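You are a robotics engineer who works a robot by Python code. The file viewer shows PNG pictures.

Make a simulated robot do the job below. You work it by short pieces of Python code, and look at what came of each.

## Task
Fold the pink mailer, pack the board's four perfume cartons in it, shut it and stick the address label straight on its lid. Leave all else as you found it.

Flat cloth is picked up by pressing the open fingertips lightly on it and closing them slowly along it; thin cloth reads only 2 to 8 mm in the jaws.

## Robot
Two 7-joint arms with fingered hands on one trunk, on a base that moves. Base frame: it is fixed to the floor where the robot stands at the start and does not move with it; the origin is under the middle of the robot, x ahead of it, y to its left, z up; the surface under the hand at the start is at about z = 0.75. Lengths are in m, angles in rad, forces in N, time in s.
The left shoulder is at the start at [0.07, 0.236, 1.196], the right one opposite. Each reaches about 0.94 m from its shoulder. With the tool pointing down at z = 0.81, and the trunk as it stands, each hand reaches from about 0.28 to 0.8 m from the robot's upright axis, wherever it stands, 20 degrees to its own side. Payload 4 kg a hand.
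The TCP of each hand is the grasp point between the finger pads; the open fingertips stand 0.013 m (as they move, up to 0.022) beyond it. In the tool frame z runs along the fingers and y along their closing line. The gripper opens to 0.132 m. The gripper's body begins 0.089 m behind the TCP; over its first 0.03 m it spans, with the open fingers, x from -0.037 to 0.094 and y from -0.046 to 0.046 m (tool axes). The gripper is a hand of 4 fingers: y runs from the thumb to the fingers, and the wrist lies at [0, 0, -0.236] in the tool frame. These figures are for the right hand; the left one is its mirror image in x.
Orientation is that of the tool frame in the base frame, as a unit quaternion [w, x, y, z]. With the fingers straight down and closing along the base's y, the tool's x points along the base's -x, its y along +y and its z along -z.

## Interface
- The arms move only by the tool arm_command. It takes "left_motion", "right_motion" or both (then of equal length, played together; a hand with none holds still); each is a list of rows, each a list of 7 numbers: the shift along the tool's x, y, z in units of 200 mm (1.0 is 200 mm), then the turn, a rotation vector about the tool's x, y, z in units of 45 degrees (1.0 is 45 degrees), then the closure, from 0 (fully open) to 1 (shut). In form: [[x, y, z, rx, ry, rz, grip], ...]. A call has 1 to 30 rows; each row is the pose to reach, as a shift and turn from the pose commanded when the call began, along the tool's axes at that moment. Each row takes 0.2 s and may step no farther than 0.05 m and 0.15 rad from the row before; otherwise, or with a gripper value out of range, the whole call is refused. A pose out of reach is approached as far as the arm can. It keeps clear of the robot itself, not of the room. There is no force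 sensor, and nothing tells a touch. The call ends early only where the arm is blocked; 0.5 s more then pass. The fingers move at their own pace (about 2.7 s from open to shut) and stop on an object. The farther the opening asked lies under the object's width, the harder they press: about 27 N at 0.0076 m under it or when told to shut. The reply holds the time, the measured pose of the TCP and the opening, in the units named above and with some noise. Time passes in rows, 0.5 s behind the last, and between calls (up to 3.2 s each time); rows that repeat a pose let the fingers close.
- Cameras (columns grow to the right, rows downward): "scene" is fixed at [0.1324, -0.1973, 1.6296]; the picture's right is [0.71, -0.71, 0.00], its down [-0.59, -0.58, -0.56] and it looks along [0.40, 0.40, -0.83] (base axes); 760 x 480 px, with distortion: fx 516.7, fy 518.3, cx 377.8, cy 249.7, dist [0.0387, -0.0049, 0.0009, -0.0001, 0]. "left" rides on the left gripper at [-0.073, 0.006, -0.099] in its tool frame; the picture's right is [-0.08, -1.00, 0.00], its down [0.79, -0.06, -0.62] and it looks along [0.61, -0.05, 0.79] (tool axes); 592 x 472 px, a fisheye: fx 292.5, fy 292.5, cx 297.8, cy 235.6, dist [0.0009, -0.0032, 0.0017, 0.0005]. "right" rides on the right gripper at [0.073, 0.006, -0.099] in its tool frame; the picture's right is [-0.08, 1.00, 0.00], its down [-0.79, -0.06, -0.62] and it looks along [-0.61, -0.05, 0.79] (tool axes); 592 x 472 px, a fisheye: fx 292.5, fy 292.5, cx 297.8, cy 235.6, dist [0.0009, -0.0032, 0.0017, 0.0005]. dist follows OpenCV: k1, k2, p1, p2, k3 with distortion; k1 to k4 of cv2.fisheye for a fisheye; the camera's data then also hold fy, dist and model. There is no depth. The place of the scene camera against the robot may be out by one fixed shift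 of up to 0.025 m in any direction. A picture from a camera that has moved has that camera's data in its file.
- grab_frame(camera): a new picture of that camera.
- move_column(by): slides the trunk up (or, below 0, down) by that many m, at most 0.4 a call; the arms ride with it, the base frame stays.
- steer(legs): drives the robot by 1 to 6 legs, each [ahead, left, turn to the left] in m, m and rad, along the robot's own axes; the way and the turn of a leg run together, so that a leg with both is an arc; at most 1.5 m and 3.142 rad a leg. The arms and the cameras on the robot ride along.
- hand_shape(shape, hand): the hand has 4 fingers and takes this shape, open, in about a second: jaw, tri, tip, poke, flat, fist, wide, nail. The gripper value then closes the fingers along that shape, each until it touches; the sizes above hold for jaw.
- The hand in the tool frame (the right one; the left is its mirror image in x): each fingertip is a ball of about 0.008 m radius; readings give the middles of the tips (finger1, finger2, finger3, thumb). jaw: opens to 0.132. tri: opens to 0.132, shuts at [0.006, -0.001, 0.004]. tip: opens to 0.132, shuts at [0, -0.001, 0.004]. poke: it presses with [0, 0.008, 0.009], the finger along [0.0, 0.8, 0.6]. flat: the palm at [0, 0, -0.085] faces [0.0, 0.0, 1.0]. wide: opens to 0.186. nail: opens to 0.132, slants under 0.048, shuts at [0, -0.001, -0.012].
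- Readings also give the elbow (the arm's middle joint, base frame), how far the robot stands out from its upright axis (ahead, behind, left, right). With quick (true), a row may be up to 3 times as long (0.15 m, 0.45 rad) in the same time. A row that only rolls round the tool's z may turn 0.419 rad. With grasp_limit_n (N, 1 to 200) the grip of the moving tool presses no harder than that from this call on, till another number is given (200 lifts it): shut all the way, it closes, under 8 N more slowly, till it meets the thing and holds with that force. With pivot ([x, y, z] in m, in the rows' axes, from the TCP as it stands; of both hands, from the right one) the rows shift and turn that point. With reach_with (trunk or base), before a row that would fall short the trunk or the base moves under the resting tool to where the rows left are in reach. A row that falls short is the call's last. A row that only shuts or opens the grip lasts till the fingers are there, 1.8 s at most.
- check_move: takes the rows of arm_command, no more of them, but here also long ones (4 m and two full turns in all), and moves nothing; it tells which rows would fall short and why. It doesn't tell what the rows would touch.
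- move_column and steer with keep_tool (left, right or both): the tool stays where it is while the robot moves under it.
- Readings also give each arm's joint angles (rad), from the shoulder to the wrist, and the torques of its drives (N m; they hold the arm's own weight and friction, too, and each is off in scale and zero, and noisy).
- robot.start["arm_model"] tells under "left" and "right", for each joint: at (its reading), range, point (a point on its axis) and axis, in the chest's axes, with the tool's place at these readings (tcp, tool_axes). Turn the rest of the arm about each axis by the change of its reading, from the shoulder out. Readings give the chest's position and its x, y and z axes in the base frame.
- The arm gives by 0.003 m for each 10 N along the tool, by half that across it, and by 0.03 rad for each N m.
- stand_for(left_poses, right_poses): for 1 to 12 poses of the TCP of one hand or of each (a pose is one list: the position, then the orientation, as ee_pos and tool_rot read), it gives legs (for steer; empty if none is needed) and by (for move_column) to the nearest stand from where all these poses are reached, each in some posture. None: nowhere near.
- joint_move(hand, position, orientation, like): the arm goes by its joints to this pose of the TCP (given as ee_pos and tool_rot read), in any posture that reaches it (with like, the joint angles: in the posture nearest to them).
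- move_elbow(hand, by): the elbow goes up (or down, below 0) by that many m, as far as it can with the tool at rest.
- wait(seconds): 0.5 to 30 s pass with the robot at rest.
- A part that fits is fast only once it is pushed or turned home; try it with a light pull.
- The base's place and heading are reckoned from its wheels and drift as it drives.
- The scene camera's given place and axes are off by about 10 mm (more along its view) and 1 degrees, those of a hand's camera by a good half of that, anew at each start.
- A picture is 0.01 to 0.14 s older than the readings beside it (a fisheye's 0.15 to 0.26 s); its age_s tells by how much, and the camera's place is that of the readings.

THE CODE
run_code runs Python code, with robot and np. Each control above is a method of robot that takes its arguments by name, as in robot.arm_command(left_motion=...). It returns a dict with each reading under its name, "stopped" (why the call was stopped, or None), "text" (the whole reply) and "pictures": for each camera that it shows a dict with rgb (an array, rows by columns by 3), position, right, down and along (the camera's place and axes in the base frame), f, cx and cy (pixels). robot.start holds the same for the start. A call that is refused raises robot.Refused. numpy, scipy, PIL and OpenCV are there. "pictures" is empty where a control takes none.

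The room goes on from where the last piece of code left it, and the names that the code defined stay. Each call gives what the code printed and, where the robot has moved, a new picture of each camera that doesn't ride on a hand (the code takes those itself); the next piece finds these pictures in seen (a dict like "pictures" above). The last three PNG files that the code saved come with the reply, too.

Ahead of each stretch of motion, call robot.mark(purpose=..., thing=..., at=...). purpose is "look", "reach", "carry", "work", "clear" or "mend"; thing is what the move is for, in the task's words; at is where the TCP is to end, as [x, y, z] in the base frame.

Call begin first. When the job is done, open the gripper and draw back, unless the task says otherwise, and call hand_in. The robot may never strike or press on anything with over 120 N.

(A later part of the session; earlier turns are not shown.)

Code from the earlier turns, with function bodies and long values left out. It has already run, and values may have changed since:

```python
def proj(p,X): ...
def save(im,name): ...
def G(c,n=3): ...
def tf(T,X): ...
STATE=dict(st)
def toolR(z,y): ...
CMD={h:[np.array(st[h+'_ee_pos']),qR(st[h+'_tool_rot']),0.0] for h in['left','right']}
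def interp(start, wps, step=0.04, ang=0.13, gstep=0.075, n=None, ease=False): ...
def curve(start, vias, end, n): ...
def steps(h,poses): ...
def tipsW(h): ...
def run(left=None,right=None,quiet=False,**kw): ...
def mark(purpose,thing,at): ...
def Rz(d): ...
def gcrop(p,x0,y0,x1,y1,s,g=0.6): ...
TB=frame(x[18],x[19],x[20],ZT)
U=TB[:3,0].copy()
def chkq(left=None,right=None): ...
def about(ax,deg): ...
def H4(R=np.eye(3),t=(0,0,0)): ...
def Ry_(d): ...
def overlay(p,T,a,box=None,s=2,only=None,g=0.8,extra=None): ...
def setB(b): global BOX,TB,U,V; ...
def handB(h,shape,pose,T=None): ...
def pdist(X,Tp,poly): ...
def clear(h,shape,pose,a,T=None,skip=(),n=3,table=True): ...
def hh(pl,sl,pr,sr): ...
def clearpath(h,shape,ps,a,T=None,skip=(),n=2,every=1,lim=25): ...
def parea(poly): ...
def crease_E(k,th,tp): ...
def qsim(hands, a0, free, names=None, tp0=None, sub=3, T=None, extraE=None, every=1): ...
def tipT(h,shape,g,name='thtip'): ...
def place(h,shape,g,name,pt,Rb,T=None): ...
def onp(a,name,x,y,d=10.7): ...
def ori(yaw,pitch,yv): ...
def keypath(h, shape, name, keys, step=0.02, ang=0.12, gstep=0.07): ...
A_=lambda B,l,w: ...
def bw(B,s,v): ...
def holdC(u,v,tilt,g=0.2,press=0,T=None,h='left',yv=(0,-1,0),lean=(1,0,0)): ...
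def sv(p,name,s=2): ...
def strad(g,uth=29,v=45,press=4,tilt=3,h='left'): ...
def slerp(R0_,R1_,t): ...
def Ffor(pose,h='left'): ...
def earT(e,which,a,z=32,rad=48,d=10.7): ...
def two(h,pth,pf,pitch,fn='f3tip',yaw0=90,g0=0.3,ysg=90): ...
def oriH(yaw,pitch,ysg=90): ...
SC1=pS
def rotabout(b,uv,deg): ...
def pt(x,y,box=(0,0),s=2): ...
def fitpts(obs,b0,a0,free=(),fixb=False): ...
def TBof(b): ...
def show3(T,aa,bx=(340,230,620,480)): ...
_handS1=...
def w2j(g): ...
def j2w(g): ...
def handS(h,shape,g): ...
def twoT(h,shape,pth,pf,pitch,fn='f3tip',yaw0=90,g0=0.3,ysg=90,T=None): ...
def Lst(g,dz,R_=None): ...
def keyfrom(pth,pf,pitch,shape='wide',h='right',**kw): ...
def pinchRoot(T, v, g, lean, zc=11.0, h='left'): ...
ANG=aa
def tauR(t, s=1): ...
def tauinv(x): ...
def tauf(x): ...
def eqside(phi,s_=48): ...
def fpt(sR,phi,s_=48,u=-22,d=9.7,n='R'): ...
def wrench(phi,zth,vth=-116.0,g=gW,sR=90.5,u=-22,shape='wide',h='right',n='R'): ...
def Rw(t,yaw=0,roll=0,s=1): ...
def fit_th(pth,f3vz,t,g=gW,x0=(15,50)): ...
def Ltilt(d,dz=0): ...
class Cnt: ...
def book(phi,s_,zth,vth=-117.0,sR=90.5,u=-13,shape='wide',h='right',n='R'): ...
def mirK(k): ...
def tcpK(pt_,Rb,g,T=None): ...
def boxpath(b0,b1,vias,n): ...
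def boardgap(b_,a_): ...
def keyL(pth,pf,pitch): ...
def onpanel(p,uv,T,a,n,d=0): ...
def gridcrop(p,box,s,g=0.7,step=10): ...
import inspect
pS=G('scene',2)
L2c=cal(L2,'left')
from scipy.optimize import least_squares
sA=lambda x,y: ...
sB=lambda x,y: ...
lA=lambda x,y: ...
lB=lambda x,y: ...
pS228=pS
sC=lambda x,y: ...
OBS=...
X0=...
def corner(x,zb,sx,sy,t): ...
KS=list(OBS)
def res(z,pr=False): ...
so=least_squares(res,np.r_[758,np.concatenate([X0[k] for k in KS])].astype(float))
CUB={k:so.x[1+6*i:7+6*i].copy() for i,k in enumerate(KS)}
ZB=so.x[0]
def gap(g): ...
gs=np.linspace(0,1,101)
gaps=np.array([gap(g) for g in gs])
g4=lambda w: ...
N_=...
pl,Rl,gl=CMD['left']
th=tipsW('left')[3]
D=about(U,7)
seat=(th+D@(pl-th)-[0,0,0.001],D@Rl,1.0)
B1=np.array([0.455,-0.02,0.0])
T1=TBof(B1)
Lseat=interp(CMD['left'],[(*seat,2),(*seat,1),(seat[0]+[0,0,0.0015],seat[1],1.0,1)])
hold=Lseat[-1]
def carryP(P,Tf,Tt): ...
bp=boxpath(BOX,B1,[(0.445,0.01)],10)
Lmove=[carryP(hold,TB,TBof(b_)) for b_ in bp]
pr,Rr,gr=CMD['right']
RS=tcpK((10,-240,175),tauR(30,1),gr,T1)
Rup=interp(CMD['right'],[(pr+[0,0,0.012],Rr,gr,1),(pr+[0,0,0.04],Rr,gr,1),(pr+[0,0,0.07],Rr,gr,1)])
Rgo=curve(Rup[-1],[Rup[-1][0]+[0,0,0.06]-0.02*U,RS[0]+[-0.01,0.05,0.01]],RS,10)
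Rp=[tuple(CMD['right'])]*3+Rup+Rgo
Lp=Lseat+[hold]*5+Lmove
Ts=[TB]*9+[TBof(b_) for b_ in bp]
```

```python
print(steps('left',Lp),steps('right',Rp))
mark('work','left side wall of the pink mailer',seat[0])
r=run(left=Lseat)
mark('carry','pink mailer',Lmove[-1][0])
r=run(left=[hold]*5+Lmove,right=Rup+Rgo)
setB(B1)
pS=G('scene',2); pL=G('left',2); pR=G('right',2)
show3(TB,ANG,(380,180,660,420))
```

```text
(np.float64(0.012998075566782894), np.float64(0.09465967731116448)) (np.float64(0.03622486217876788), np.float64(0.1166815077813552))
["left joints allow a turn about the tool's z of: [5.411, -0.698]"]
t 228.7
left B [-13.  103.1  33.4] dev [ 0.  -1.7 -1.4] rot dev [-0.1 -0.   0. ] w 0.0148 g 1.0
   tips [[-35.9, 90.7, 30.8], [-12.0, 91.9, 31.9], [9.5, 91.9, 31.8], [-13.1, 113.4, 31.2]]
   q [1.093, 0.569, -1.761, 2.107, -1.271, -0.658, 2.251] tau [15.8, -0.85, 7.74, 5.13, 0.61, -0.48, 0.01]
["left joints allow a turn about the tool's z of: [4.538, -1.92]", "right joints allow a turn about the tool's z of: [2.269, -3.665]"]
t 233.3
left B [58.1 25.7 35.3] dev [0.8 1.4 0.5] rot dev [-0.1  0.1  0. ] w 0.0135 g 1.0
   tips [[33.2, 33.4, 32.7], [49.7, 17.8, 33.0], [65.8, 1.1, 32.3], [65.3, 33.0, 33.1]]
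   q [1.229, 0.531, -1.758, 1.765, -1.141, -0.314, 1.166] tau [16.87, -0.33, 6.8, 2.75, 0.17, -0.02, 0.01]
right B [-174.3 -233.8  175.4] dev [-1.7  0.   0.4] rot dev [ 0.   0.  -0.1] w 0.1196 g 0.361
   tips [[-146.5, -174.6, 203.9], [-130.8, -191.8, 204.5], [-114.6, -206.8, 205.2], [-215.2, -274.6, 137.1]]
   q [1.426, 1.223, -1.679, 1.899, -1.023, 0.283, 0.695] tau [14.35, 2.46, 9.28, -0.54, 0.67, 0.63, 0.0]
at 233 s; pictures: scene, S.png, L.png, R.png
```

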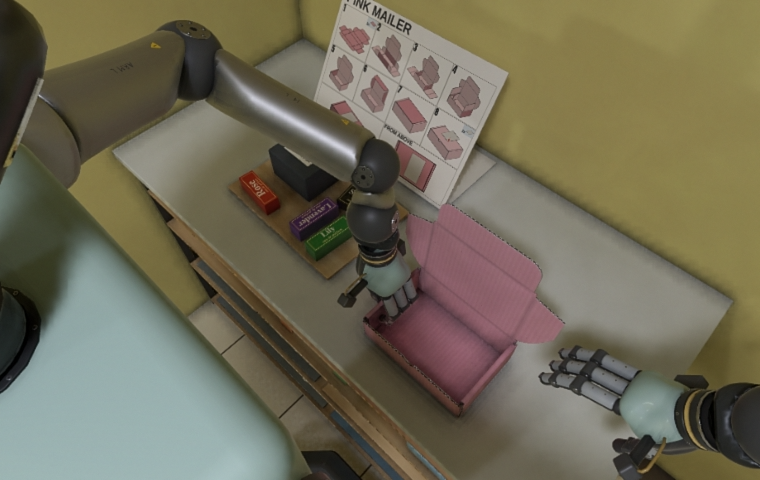

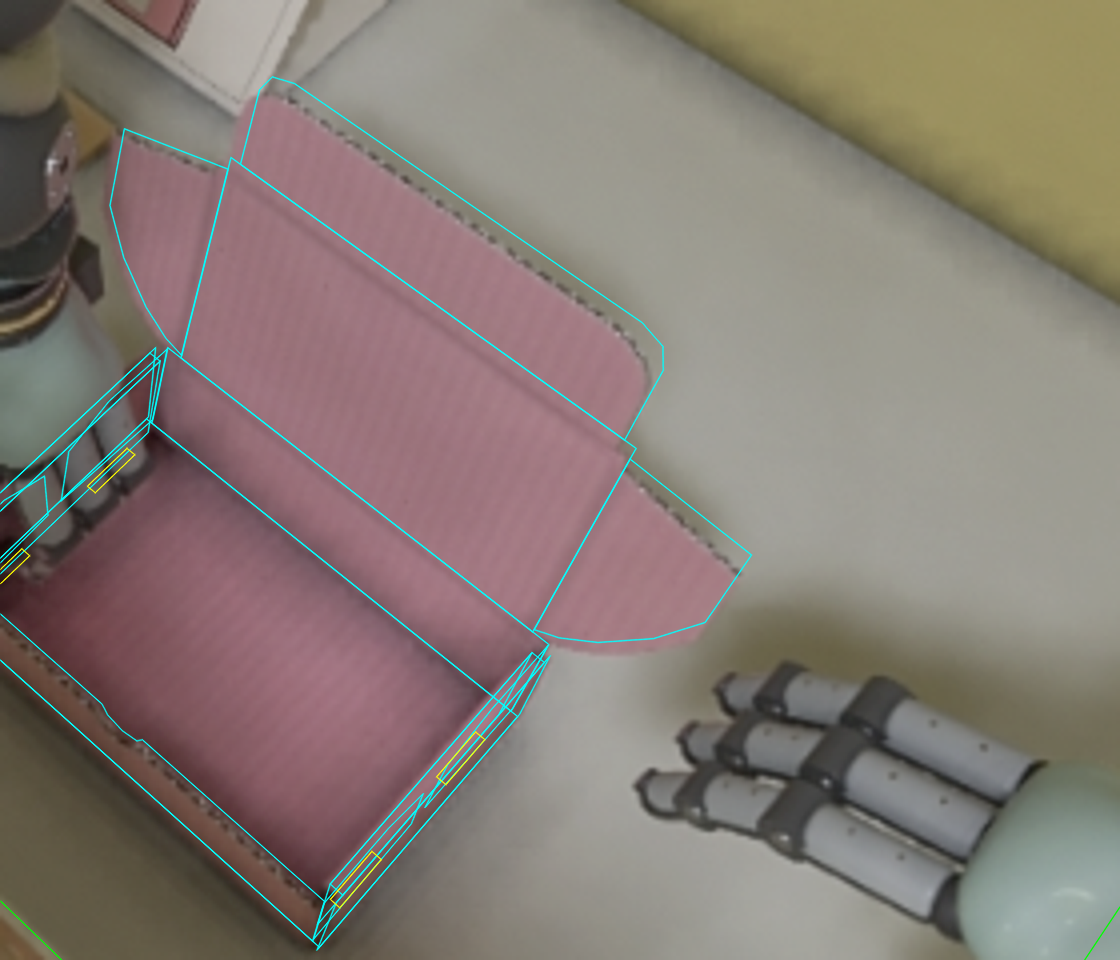

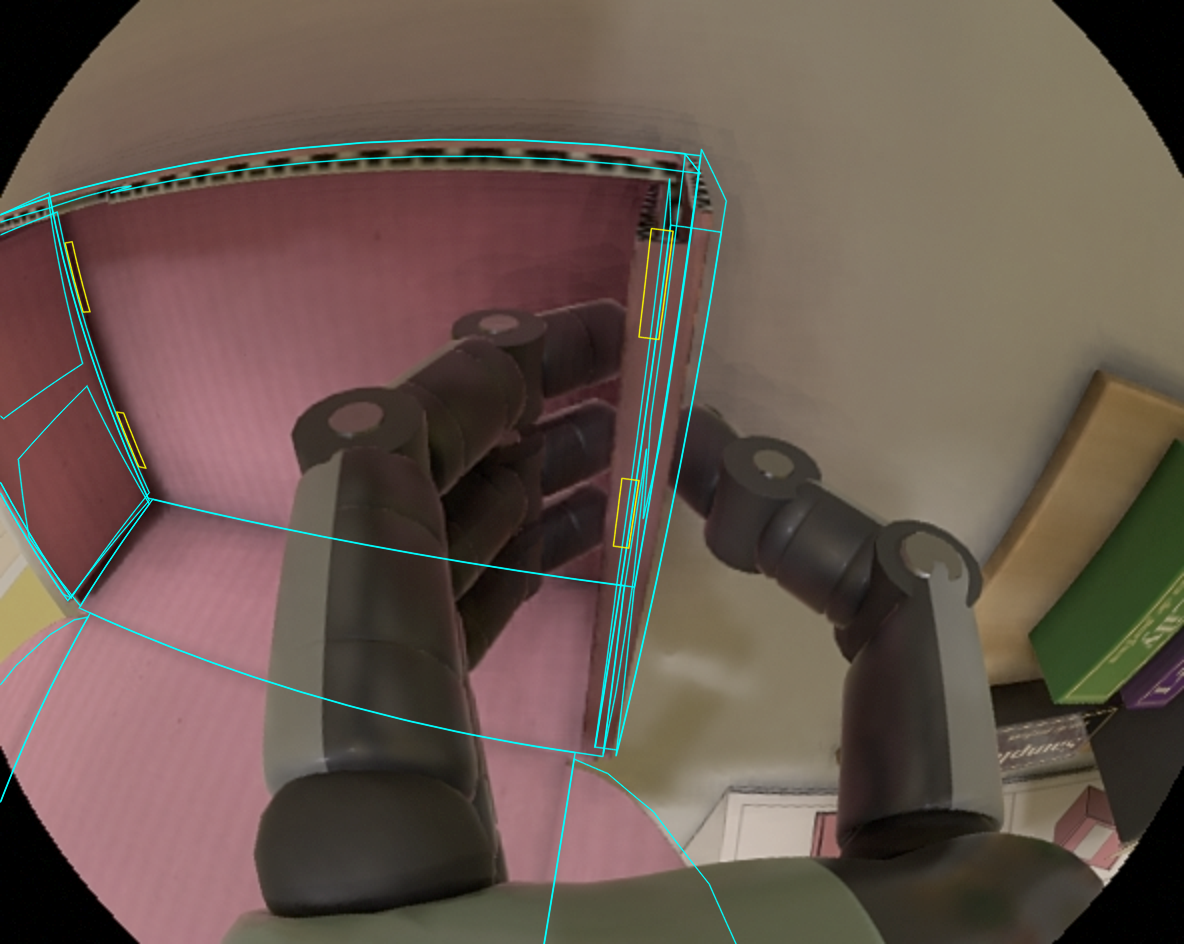

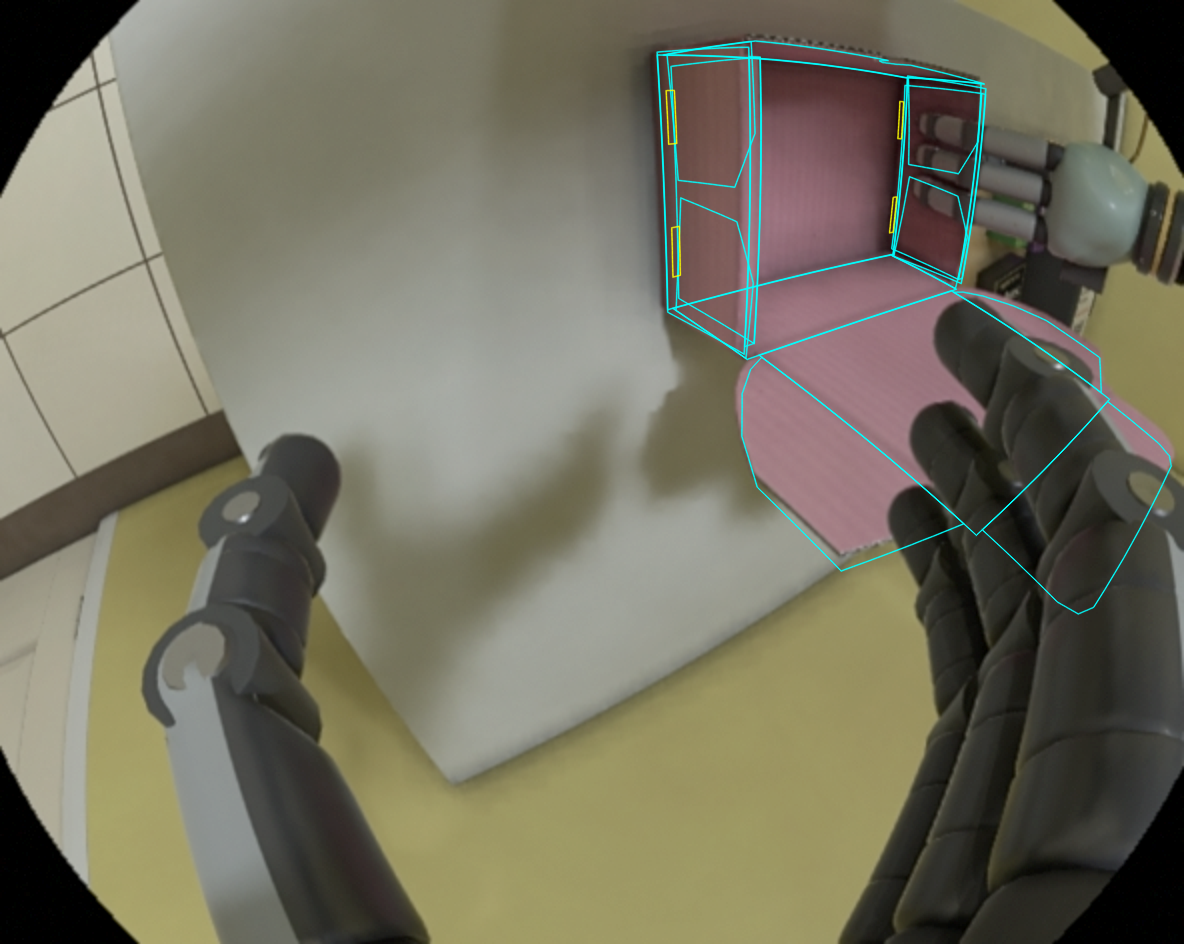

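```python
gw=lambda w: float(j2w(g4(w)))
pl,Rl,_=CMD['left']
mark('clear','left side wall of the pink mailer',pl+[0,0,0.02])
r=run(left=[(pl,Rl,gw(45)),(pl+[0,0,0.008],Rl,gw(55)),(pl+[0,0,0.02],Rl,gw(65))])
pS=G('scene',2); pL=G('left',2); pR=G('right',2)
sv(pL,'/tmp/L.png'); save(gcrop(pR,310,0,560,190,5,0.7),'/tmp/R.png'); save(gcrop(pS,340,190,580,430,5,0.7),'/tmp/S.png')
```

```text
["left joints allow a turn about the tool's z of: [4.538, -1.92]"]
t 235.6
left B [-11.9 107.1  54.6] dev [ 1.1  2.3 -0.2] rot dev [-0.1  0.   0. ] w 0.0615 g 0.659
   tips [[-34.5, 67.3, 54.5], [-11.5, 67.7, 54.3], [11.6, 68.2, 54.9], [-12.0, 145.9, 46.0]]
   q [1.257, 0.539, -1.737, 1.801, -1.185, -0.297, 1.201] tau [16.43, -0.69, 7.07, 2.06, 0.27, 0.03, -0.06]
at 236 s; pictures: scene, L.png, R.png, S.png
```

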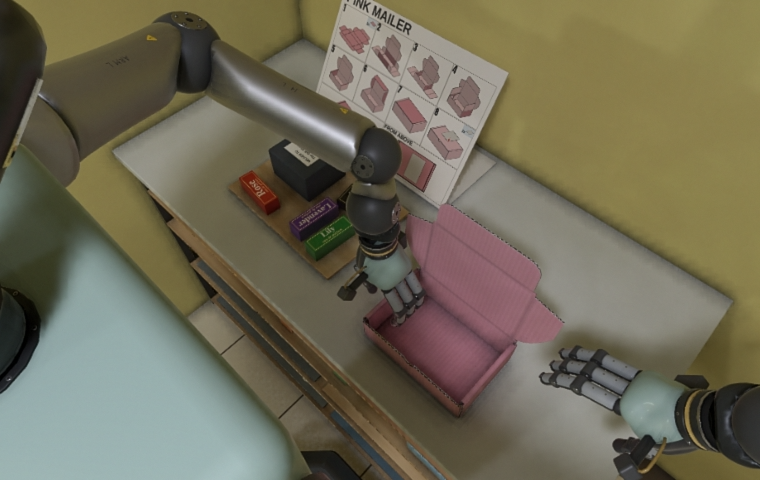

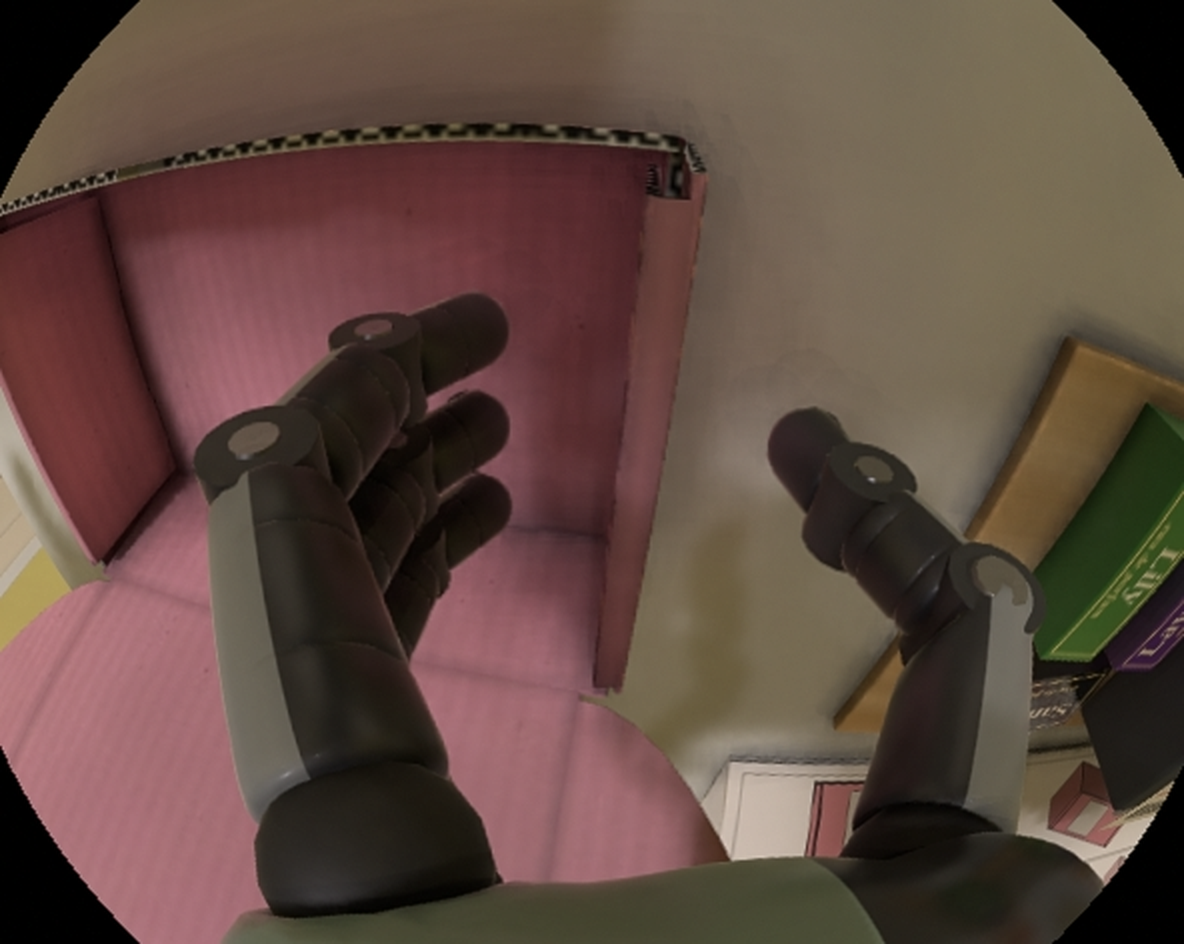

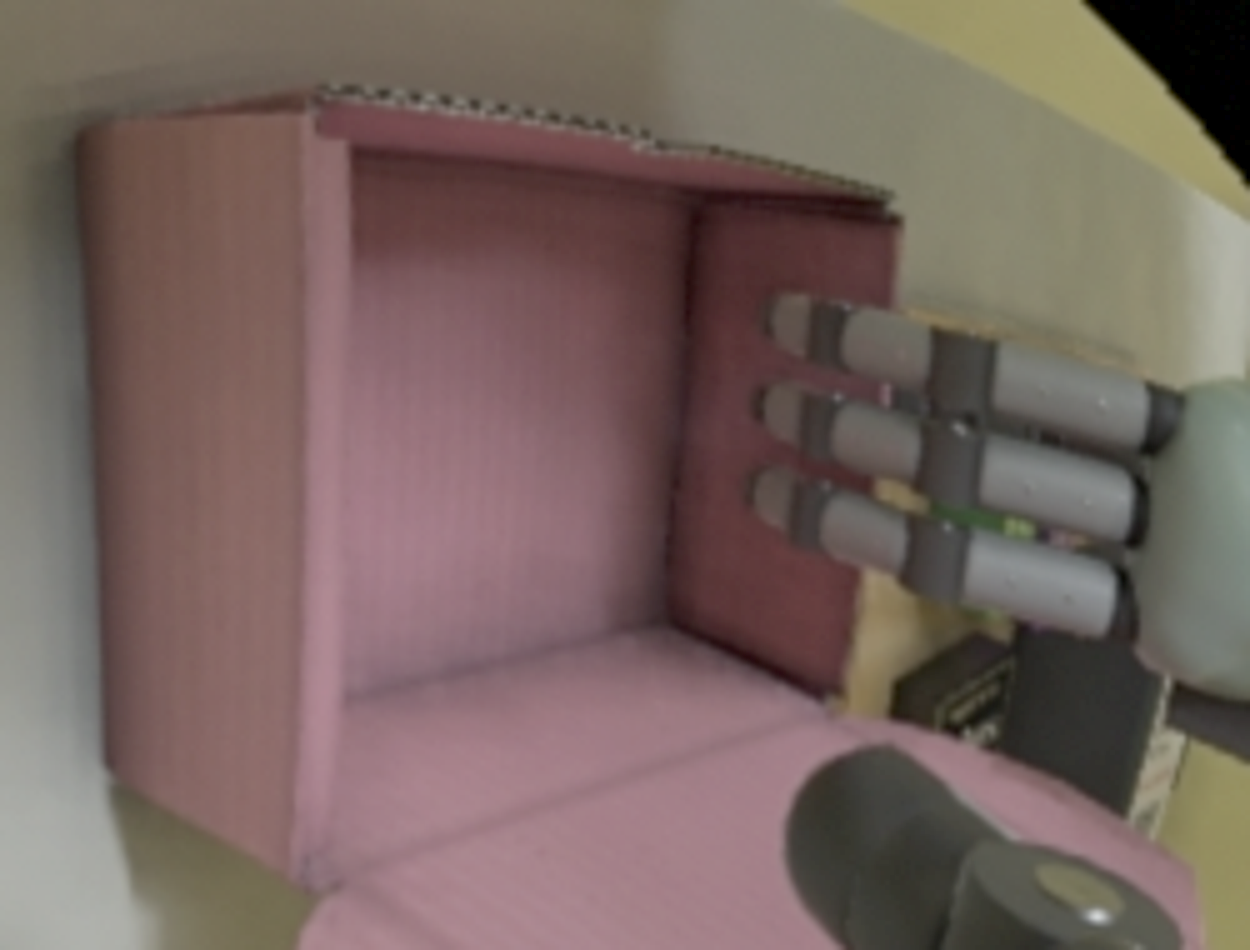

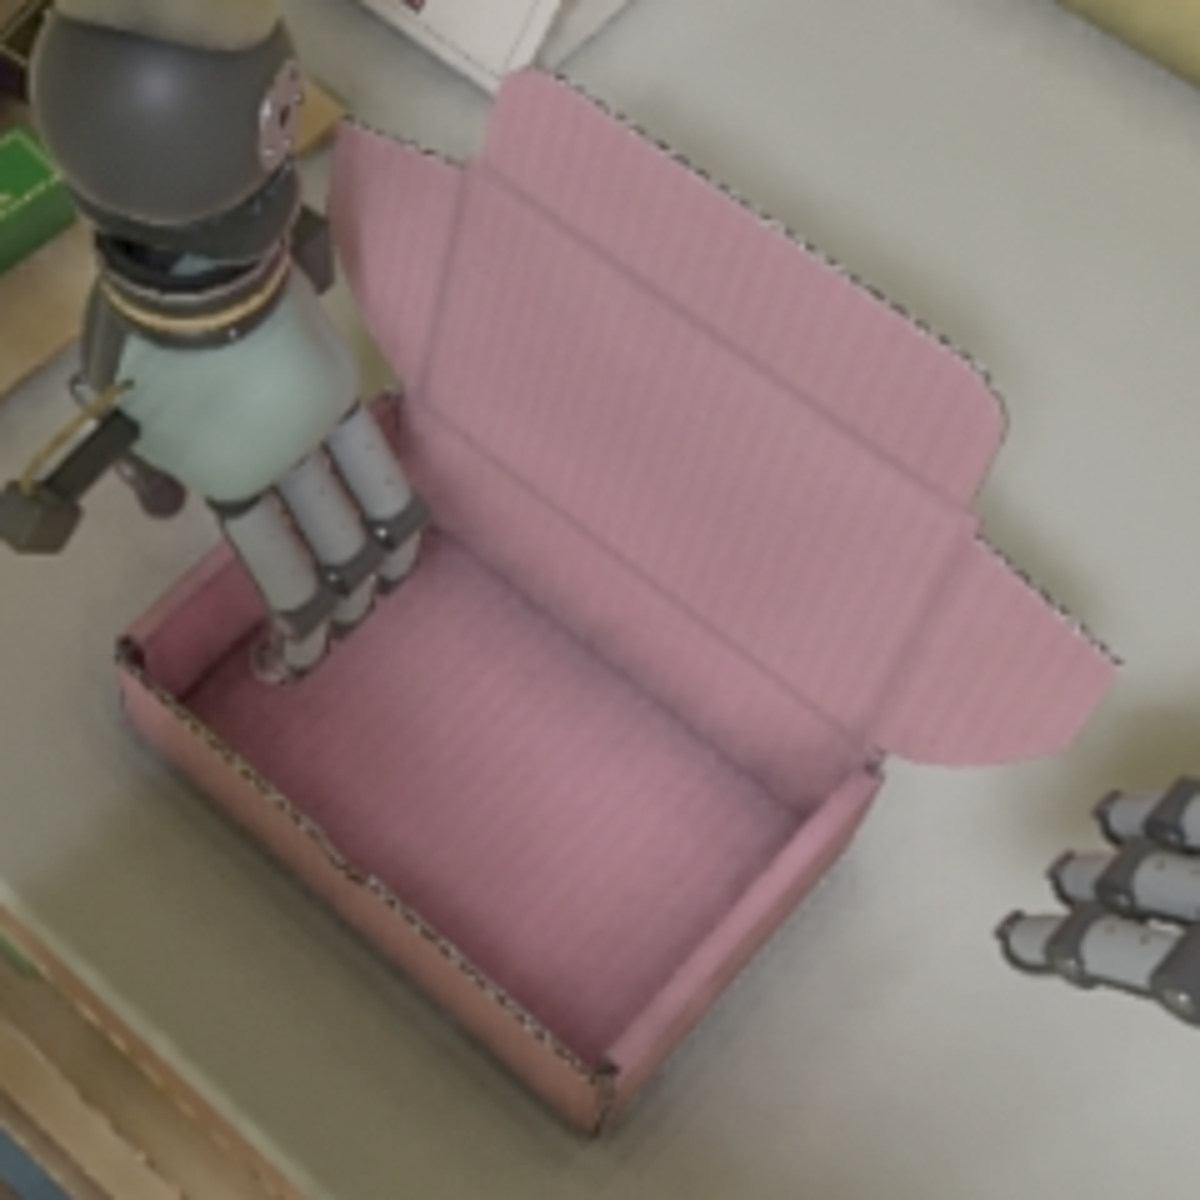

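```python
cs=lambda x,y:pt(x,y,(340,190),5); cl=lambda x,y:pt(x,y,(0,0),2); cr=lambda x,y:pt(x,y,(310,0),5)
obs=[(pS,cs(343,120),'wL',(53.5,-109.5)),(pS,cs(1120,663),'wR',(53.5,109.5)),(pS,cs(978,520),'lid',(135,-97)),(pS,cs(468,160),'lid',(135,97)),(pS,cs(598,1135),'base',(-70.5,-110)),(pS,cs(602,1075),'F',(63.5,105)),(pS,cs(125,655),'F',(63.5,-105)),(pS,cs(800,815),'base',(67.3,-77,1.7)),
(pL,cl(683,143),'F',(63.5,-105)),(pL,cl(180,470),'base',(67.3,-100.6,1.7)),(pL,cl(98,198),'base',(-67.3,-100.6,1.7)),(pL,cl(608,690),'rL',(3.1,-66.5)),(pL,cl(668,197),'rL',(3.1,66.5)),
(pR,cr(668,620),'base',(67.3,100.6,1.7)),(pR,cr(697,205),'base',(-67.3,100.6,1.7)),(pR,cr(315,93),'F',(63.5,105)),(pR,cr(892,195),'F',(63.5,-105))]
obs.pop(7)
print(fitpts(obs,BOX,ANG,('F','lid','wL','wR')))
```

```text
res [0.  1.3 1.6 0.8 3.2 2.6 1.1 0.9 3.2 3.6 1.6 1.9 4.6 3.8 2.7 4.4]
(array([ 0.4561, -0.0209,  0.5534]), {'F': 83.9, 'B': 84.5, 'lid': 2.0, 'eBR': 90, 'eFR': 90, 'wR': -7.2, 'sR': 90, 'rR': 90, 'iR': 90, 'eFL': 90, 'eBL': 90, 'sL': 90, 'rL': 90, 'iL': 90, 'wL': -1.9, 'flap': 0})
at 236 s; pictures: none, as the robot has not moved
```

```python
setB([0.4561,-0.0209,0.55]); ANG.update({'F':84.5,'lid':2,'wR':-7,'wL':-1})
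def cubB(k):
    x=CUB[k]; return H4(Rz(x[2]),(x[0]/1000,x[1]/1000,(ZB+x[5])/1000))
def graspP(top,camdeg,off,depth,pitch,w,tau=0):
    c=np.array([np.cos(np.radians(camdeg)),np.sin(np.radians(camdeg)),0]); yv=Rz(90)@c
    p_=np.radians(pitch); R_=toolR(-np.array([0,0,1.])*np.cos(p_)-c*np.sin(p_),yv)@about([1,0,0],tau)
    return (np.array(top)+c*off/1000-[0,0,depth/1000]-R_@[0,-0.001,0.0045],R_,gw(w))
def cubdist(h,shape,P,keys=None,skip=()):
    X,r_,N_=handB(h,shape,P,np.eye(4)); o={}
    for k in keys or ['lily','lav','sam','rose','disp']:
        if k in skip: continue
        x=CUB[k]; z0=x[6] if len(x)>6 else ZB; L_=(X-[x[0],x[1],z0+x[5]/2])@Rz(x[2]); q_=np.abs(L_)-x[3:6]/2
        d=np.linalg.norm(np.maximum(q_,0),axis=1)+np.minimum(q_.max(1),0)-r_; i=d.argmin(); o[k]=(round(float(d[i]),1),N_[i])
    return sorted(o.items(),key=lambda kv:kv[1][0])[:3]
def cubE(k):
    x=CUB[k]; z0=x[6] if len(x)>6 else ZB; c=lambda a_,b_,t:corner(x,z0,a_,b_,t); q_=[(-1,-1),(1,-1),(1,1),(-1,1),(-1,-1)]
    return [np.array([c(*e,1) for e in q_]),np.array([c(*e,0) for e in q_])]+[np.array([c(*e,0),c(*e,1)]) for e in q_[:4]]
def cubov(p_,keys,box=None,s=2,g=0.7,box_=False):
    return overlay(p_,TB,ANG,box,s,only=None if box_ else ['none'],g=g,extra=sum([cubE(k) for k in keys],[]))
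Gr=graspP(cubB('rose')[:3,3],180+CUB['rose'][2],9,12,8,117)
print(np.round(Gr[1],2),cubdist('left','wide',Gr))
pre=(Gr[0]+[0,0,0.04],Gr[1],Gr[2])
pl=CMD['left'][0]
Lp=curve(CMD['left'],[pl+[0,0,0.075],pl+[0,0.04,0.085],pre[0]+[0,-0.06,0.05]],pre,13)
clearpath('left','wide',Lp,ANG,lim=30); print([cubdist('left','wide',P)[0] for P in Lp]); print(steps('left',Lp),chkq(Lp))
```

```text
[[ 0.98 -0.11  0.14]
 [-0.1  -0.99 -0.01]
 [ 0.14 -0.   -0.99]] [('rose', (6.6, 'thD')), ('lav', (42.3, 'f3tip')), ('disp', (51.5, 'f3tip'))]
  0 [('iL', 27.4, 'f1tip'), ('rL', 28.1, 'f1tip')]
[('lily', (123.2, 'thM')), ('lily', (123.0, 'thtip')), ('lily', (116.8, 'thtip')), ('lily', (104.6, 'thtip')), ('lily', (86.4, 'thtip')), ('lily', (68.4, 'thtip')), ('lily', (65.0, 'thtip')), ('lav', (62.1, 'thtip')), ('lily', (59.8, 'f1tip')), ('rose', (48.7, 'thtip')), ('rose', (39.1, 'thtip')), ('rose', (29.0, 'thtip')), ('rose', (24.3, 'thtip'))]
(np.float64(0.05408138568345956), np.float64(0.019304312604408038)) every row is in reach
at 236 s; pictures: scene
```

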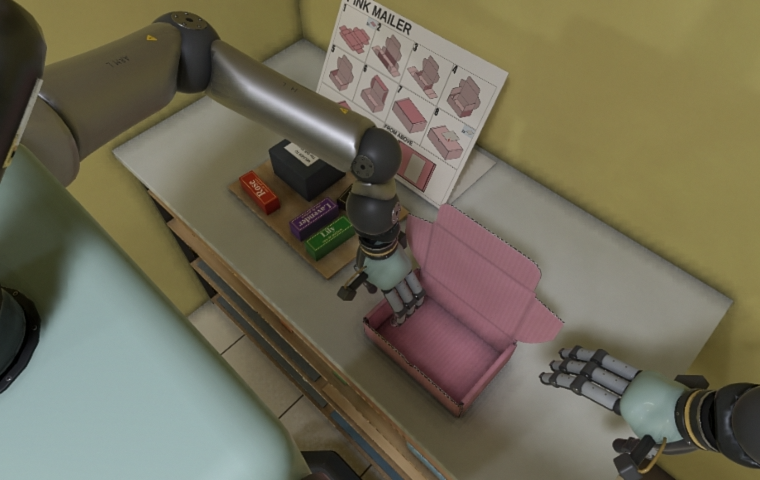

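```python
Lp=curve(CMD['left'],[pl+[0,0,0.075],pl+[0,0.04,0.085],pre[0]+[0,-0.06,0.05]],pre,15); print(steps('left',Lp))
mark('reach','Rose perfume carton',Gr[0])
r=run(left=Lp)
pS=G('scene',2); pL=G('left',3)
save(cubov(pL,['rose','lav','lily','sam','disp']),'/tmp/L.png'); sv(pL,'/tmp/l.png'); save(overlay(pS,TB,ANG,(340,190,580,430),5),'/tmp/S.png')
```

```text
(np.float64(0.04716951168506761), np.float64(0.01673451483141452))
["left joints allow a turn about the tool's z of: [3.316, -2.618]"]
t 239.8
left B [ -7.8 489.8  77.3] dev [ 0.8 -0.2  1.5] rot dev [-0.   0.1  0.1] w 0.1156 g 0.379
   tips [[-36.7, 428.2, 68.6], [-14.3, 425.5, 71.6], [8.2, 422.3, 74.3], [0.2, 557.7, 73.2]]
   q [1.346, 1.374, -1.824, 1.791, -0.977, -0.18, 0.264] tau [10.32, 2.19, 6.94, 0.07, 0.2, -0.17, 0.02]
at 240 s; pictures: scene, L.png, l.png, S.png
```

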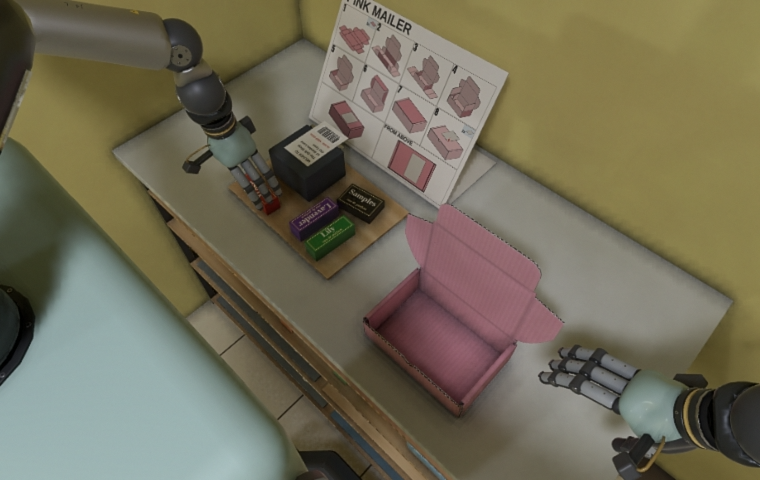

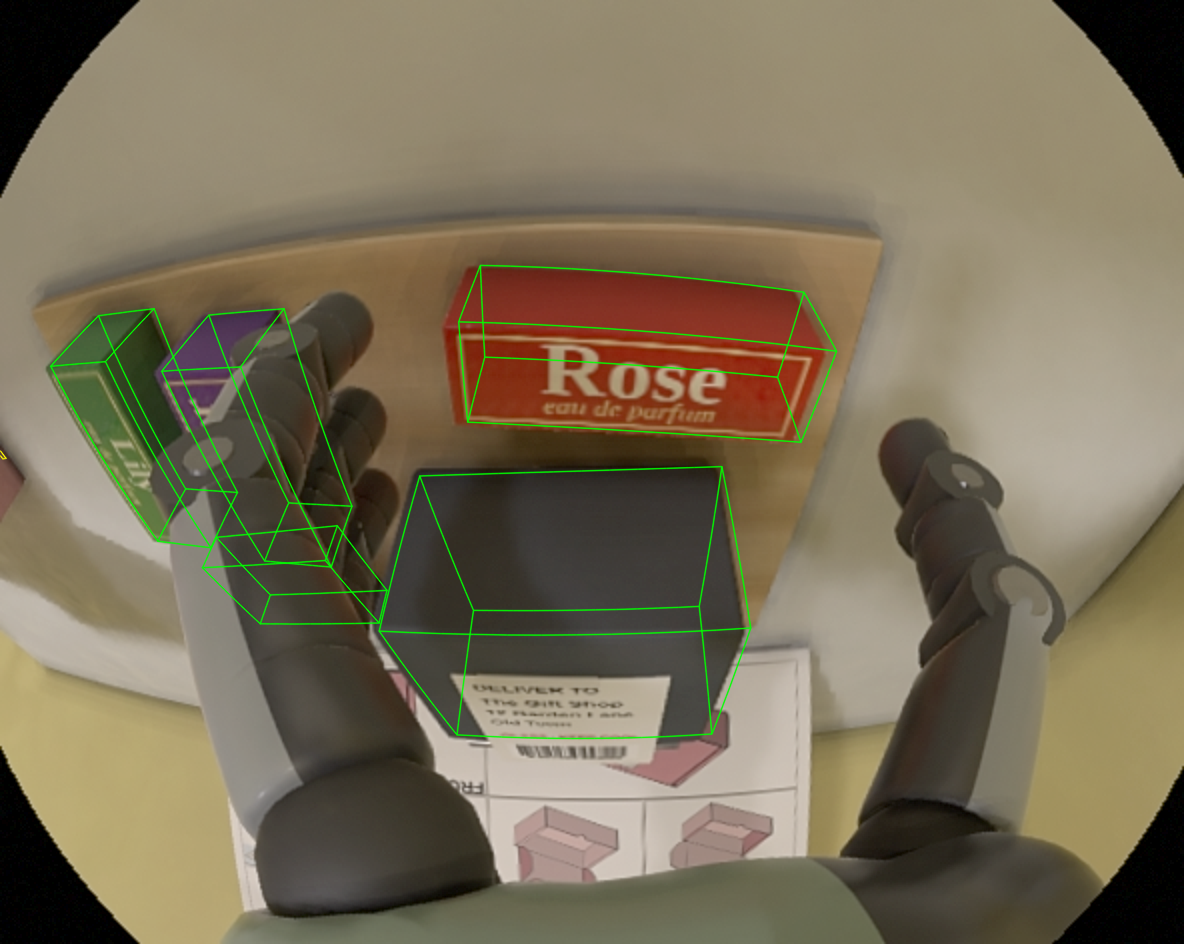

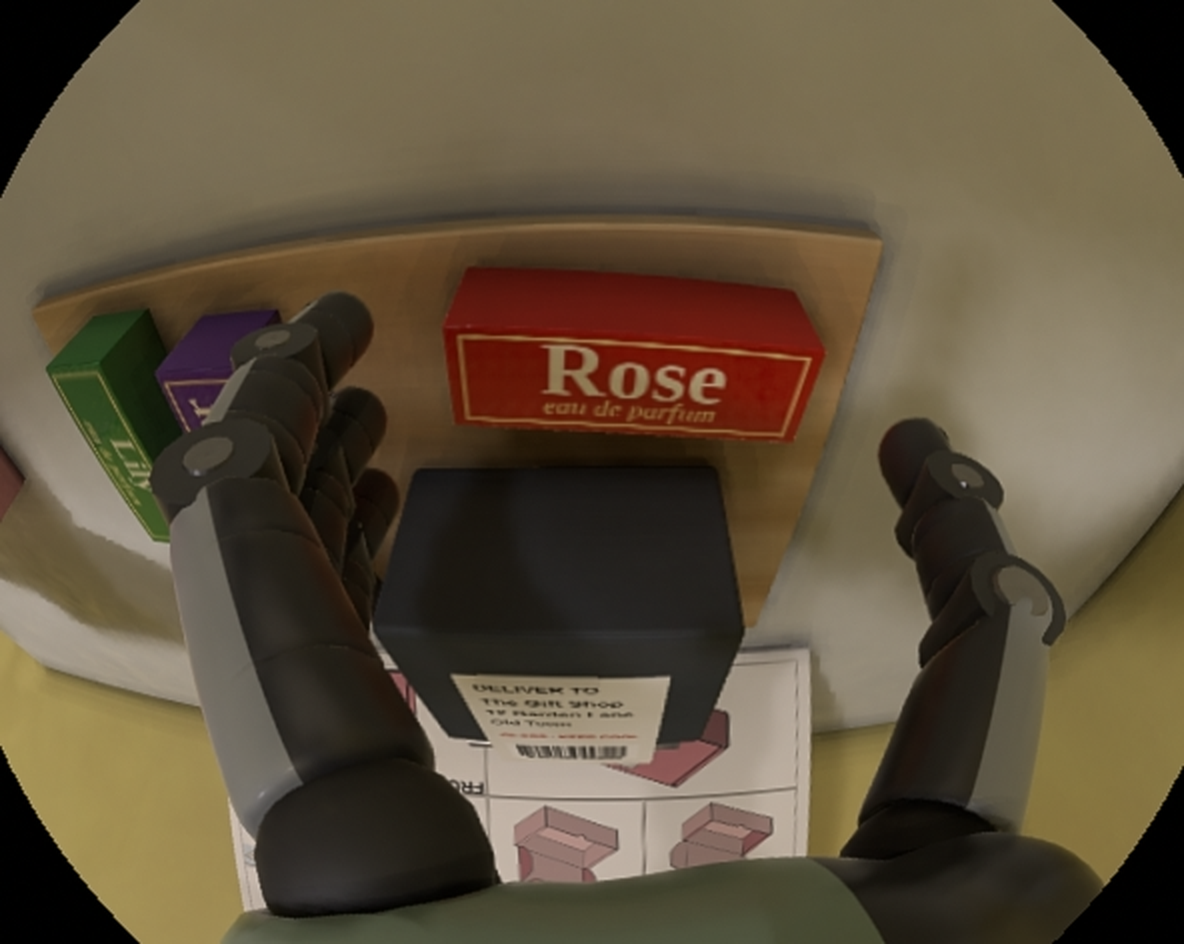

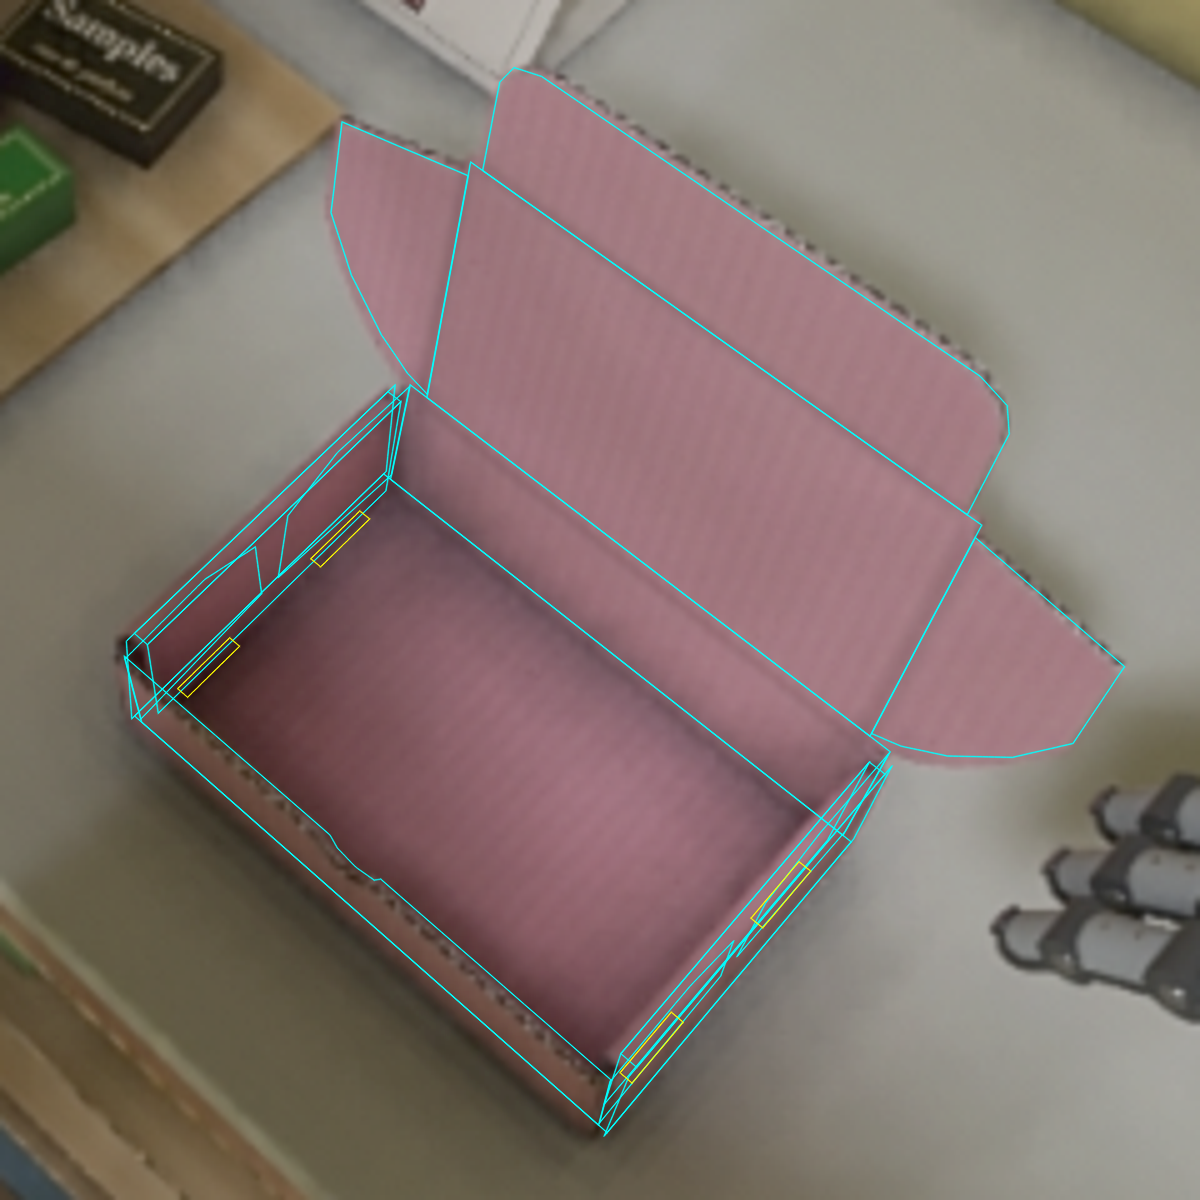

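```python
pA=pL; lC=lambda x,y:(pA,pt(x,y))
OBS['rose']+=[(lC(443,325),-1,-1,1),(lC(823,352),-1,1,1),(lC(793,440),1,1,1),(lC(456,424),1,-1,1),(lC(468,268),-1,-1,0),(lC(795,291),-1,1,0)]
OBS['lily']+=[(lC(50,367),-1,-1,1),(lC(101,365),-1,1,1),(lC(93,317),-1,-1,0),(lC(148,310),-1,1,0),(lC(155,540),1,-1,1)]
OBS['lav']+=[(lC(157,374),-1,-1,1),(lC(203,315),-1,-1,0),(lC(277,311),-1,1,0)]
OBS['label']+=[(lC(452,674),-1,-1,1),(lC(669,678),-1,1,1),(lC(652,763),1,1,1),(lC(492,757),1,-1,1)]
OBS['disp']+=[(lC(413,469),-1,-1,0),(lC(715,467),-1,1,0),(lC(371,628),-1,-1,1),(lC(745,630),-1,1,1)]
def refit():
    global ZB
    so=least_squares(res,np.r_[ZB,np.concatenate([CUB[k][:6] for k in KS])]); print('zb',so.x[0]); res(so.x,True); ZB=so.x[0]
    for i,k in enumerate(KS):
        if len(CUB[k])==6: CUB[k]=so.x[1+6*i:7+6*i].copy()
refit()
Gr=graspP(cubB('rose')[:3,3],180+CUB['rose'][2],8,12,8,117)
print(np.round((Gr[0]-CMD['left'][0])*1000,1),cubdist('left','wide',Gr))
```

```text
zb 763.8277085734802
lav [486.3 331.8  -3.4  99.1  32.   32.4] rms 0.7
lily [476.7 274.   -4.6  98.6  32.5  31.8] rms 0.78
sam [583.4 295.9   8.1  54.4  81.6  19. ] rms 0.8
rose [452.3 466.1  -5.6  32.8  99.   32. ] rms 1.09
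disp [569.1 440.8   0.3 105.3 118.8  70.1] rms 1.65
label [598.8 439.4  -0.9 112.6  76.8  72.9] rms 1.6
board [532.7 380.6  -1.4 227.1 326.    0. ] rms 0.94
[  0.8  -3.1 -39.4] [('rose', (6.3, 'thD')), ('lav', (40.8, 'f3tip')), ('disp', (48.1, 'f3tip'))]
at 240 s; pictures: none, as the robot has not moved
```

```python
Lp=interp(CMD['left'],[(Gr[0]+[0,0,0.02],Gr[1],Gr[2],1),(Gr[0]+[0,0,0.005],Gr[1],Gr[2],1),(*Gr,1)])+[(Gr[0],Gr[1],gw(91))]
r=run(left=Lp,grasp_limit_n=16)
pL=G('left',2); save(cubov(pL,['rose']),'/tmp/L.png'); print(np.round(np.array(STATE['left_fingertips'])*1000,1))
```

```text
["left joints allow a turn about the tool's z of: [3.316, -2.793]"]
t 242.2
left B [ -7.9 485.8  37.7] dev [-0.1 -1.1  1.3] rot dev [0.  0.1 0.1] w 0.0895 g 0.52
   tips [[-34.6, 445.4, 29.2], [-13.5, 430.4, 33.1], [9.8, 428.3, 35.5], [-1.3, 541.4, 33.7]]
   q [1.368, 1.311, -1.965, 1.735, -0.857, -0.183, 0.274] tau [9.79, 1.59, 6.29, 0.46, 0.35, 0.04, 0.0]
[[-23.2  43.    5.3]
 [ -0.3  55.7   4.6]
 [ 23.2  55.3   5.4]
 [  0.2 -56.    4.1]]
at 242 s; pictures: scene, L.png
```

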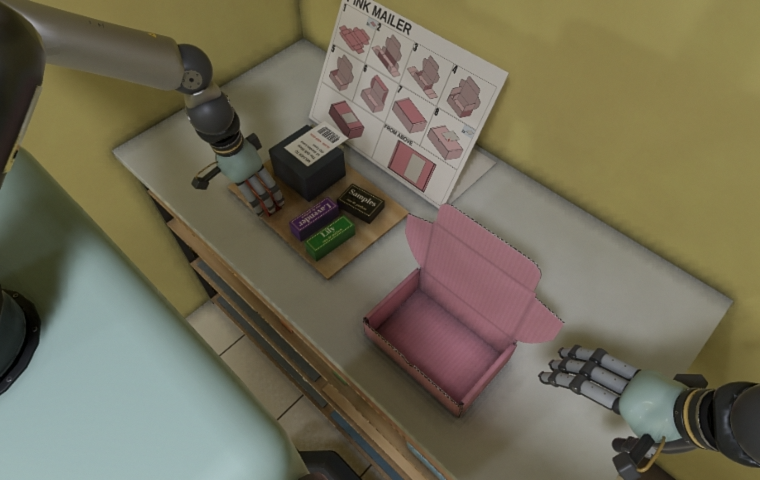

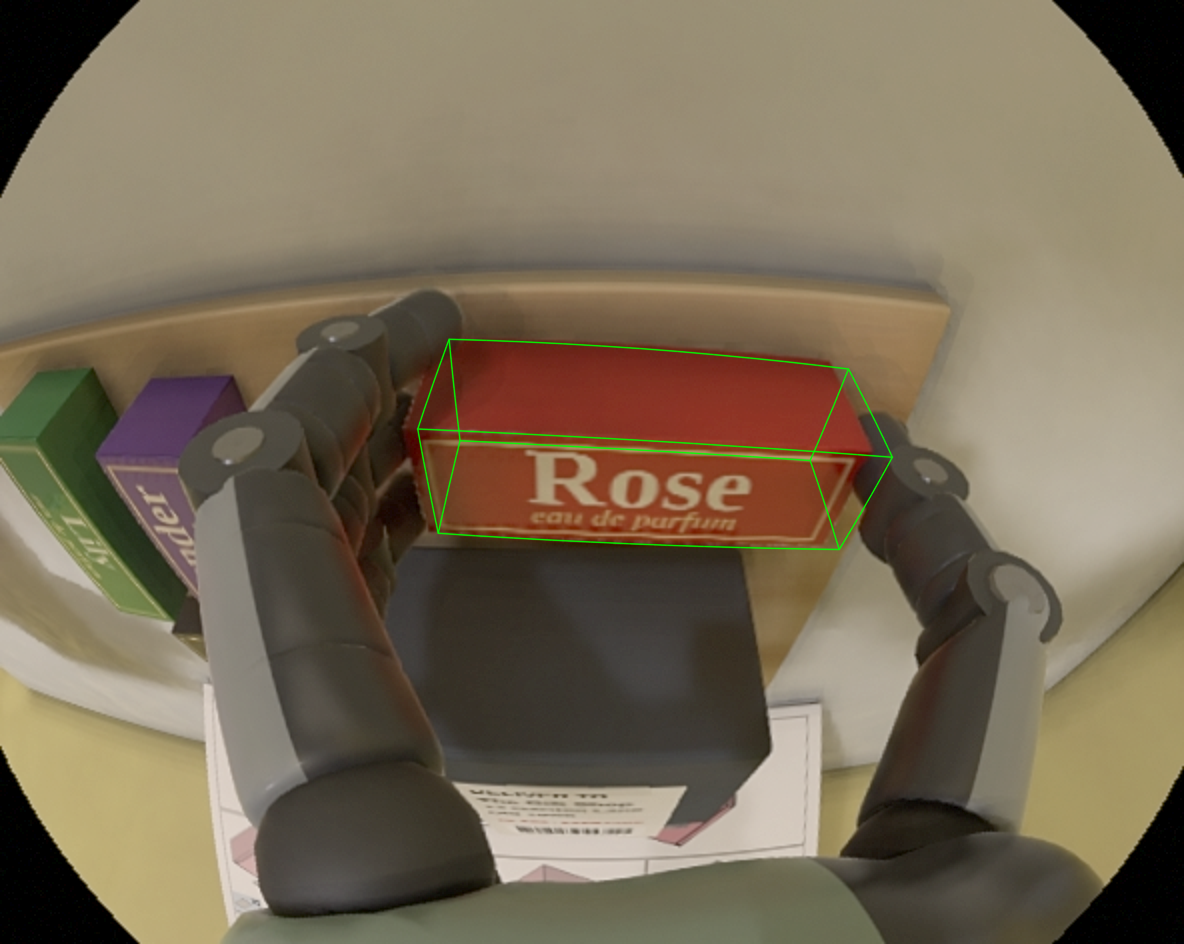

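```python
r=robot.grab_frame(camera='left'); print(r['text'][:1500])
```

```text
taken
at 242 s; pictures: none, as the robot has not moved
```

```python
r=robot.check_move(left_motion=[[0,0,0,0,0,0,CMD['left'][2]]]); print(r['text'][:1500]); print(list(r))
pL2=G('left',2); print(np.abs(pL2['rgb'].astype(float)-pL['rgb']).mean()); save(cubov(pL2,['rose']),'/tmp/L.png')
```

```text
every row is in reach
left fingertips at the last pose, as now bent (base frame): [[0.417, 0.425, 0.779], [0.439, 0.411, 0.783], [0.461, 0.409, 0.786], [0.449, 0.522, 0.784]]
['stopped', 'text', 'every row is in reach', 'left fingertips at the last pose, as now bent (base frame)', 'pictures']
5.391115294319744
at 242 s; pictures: scene, L.png
```

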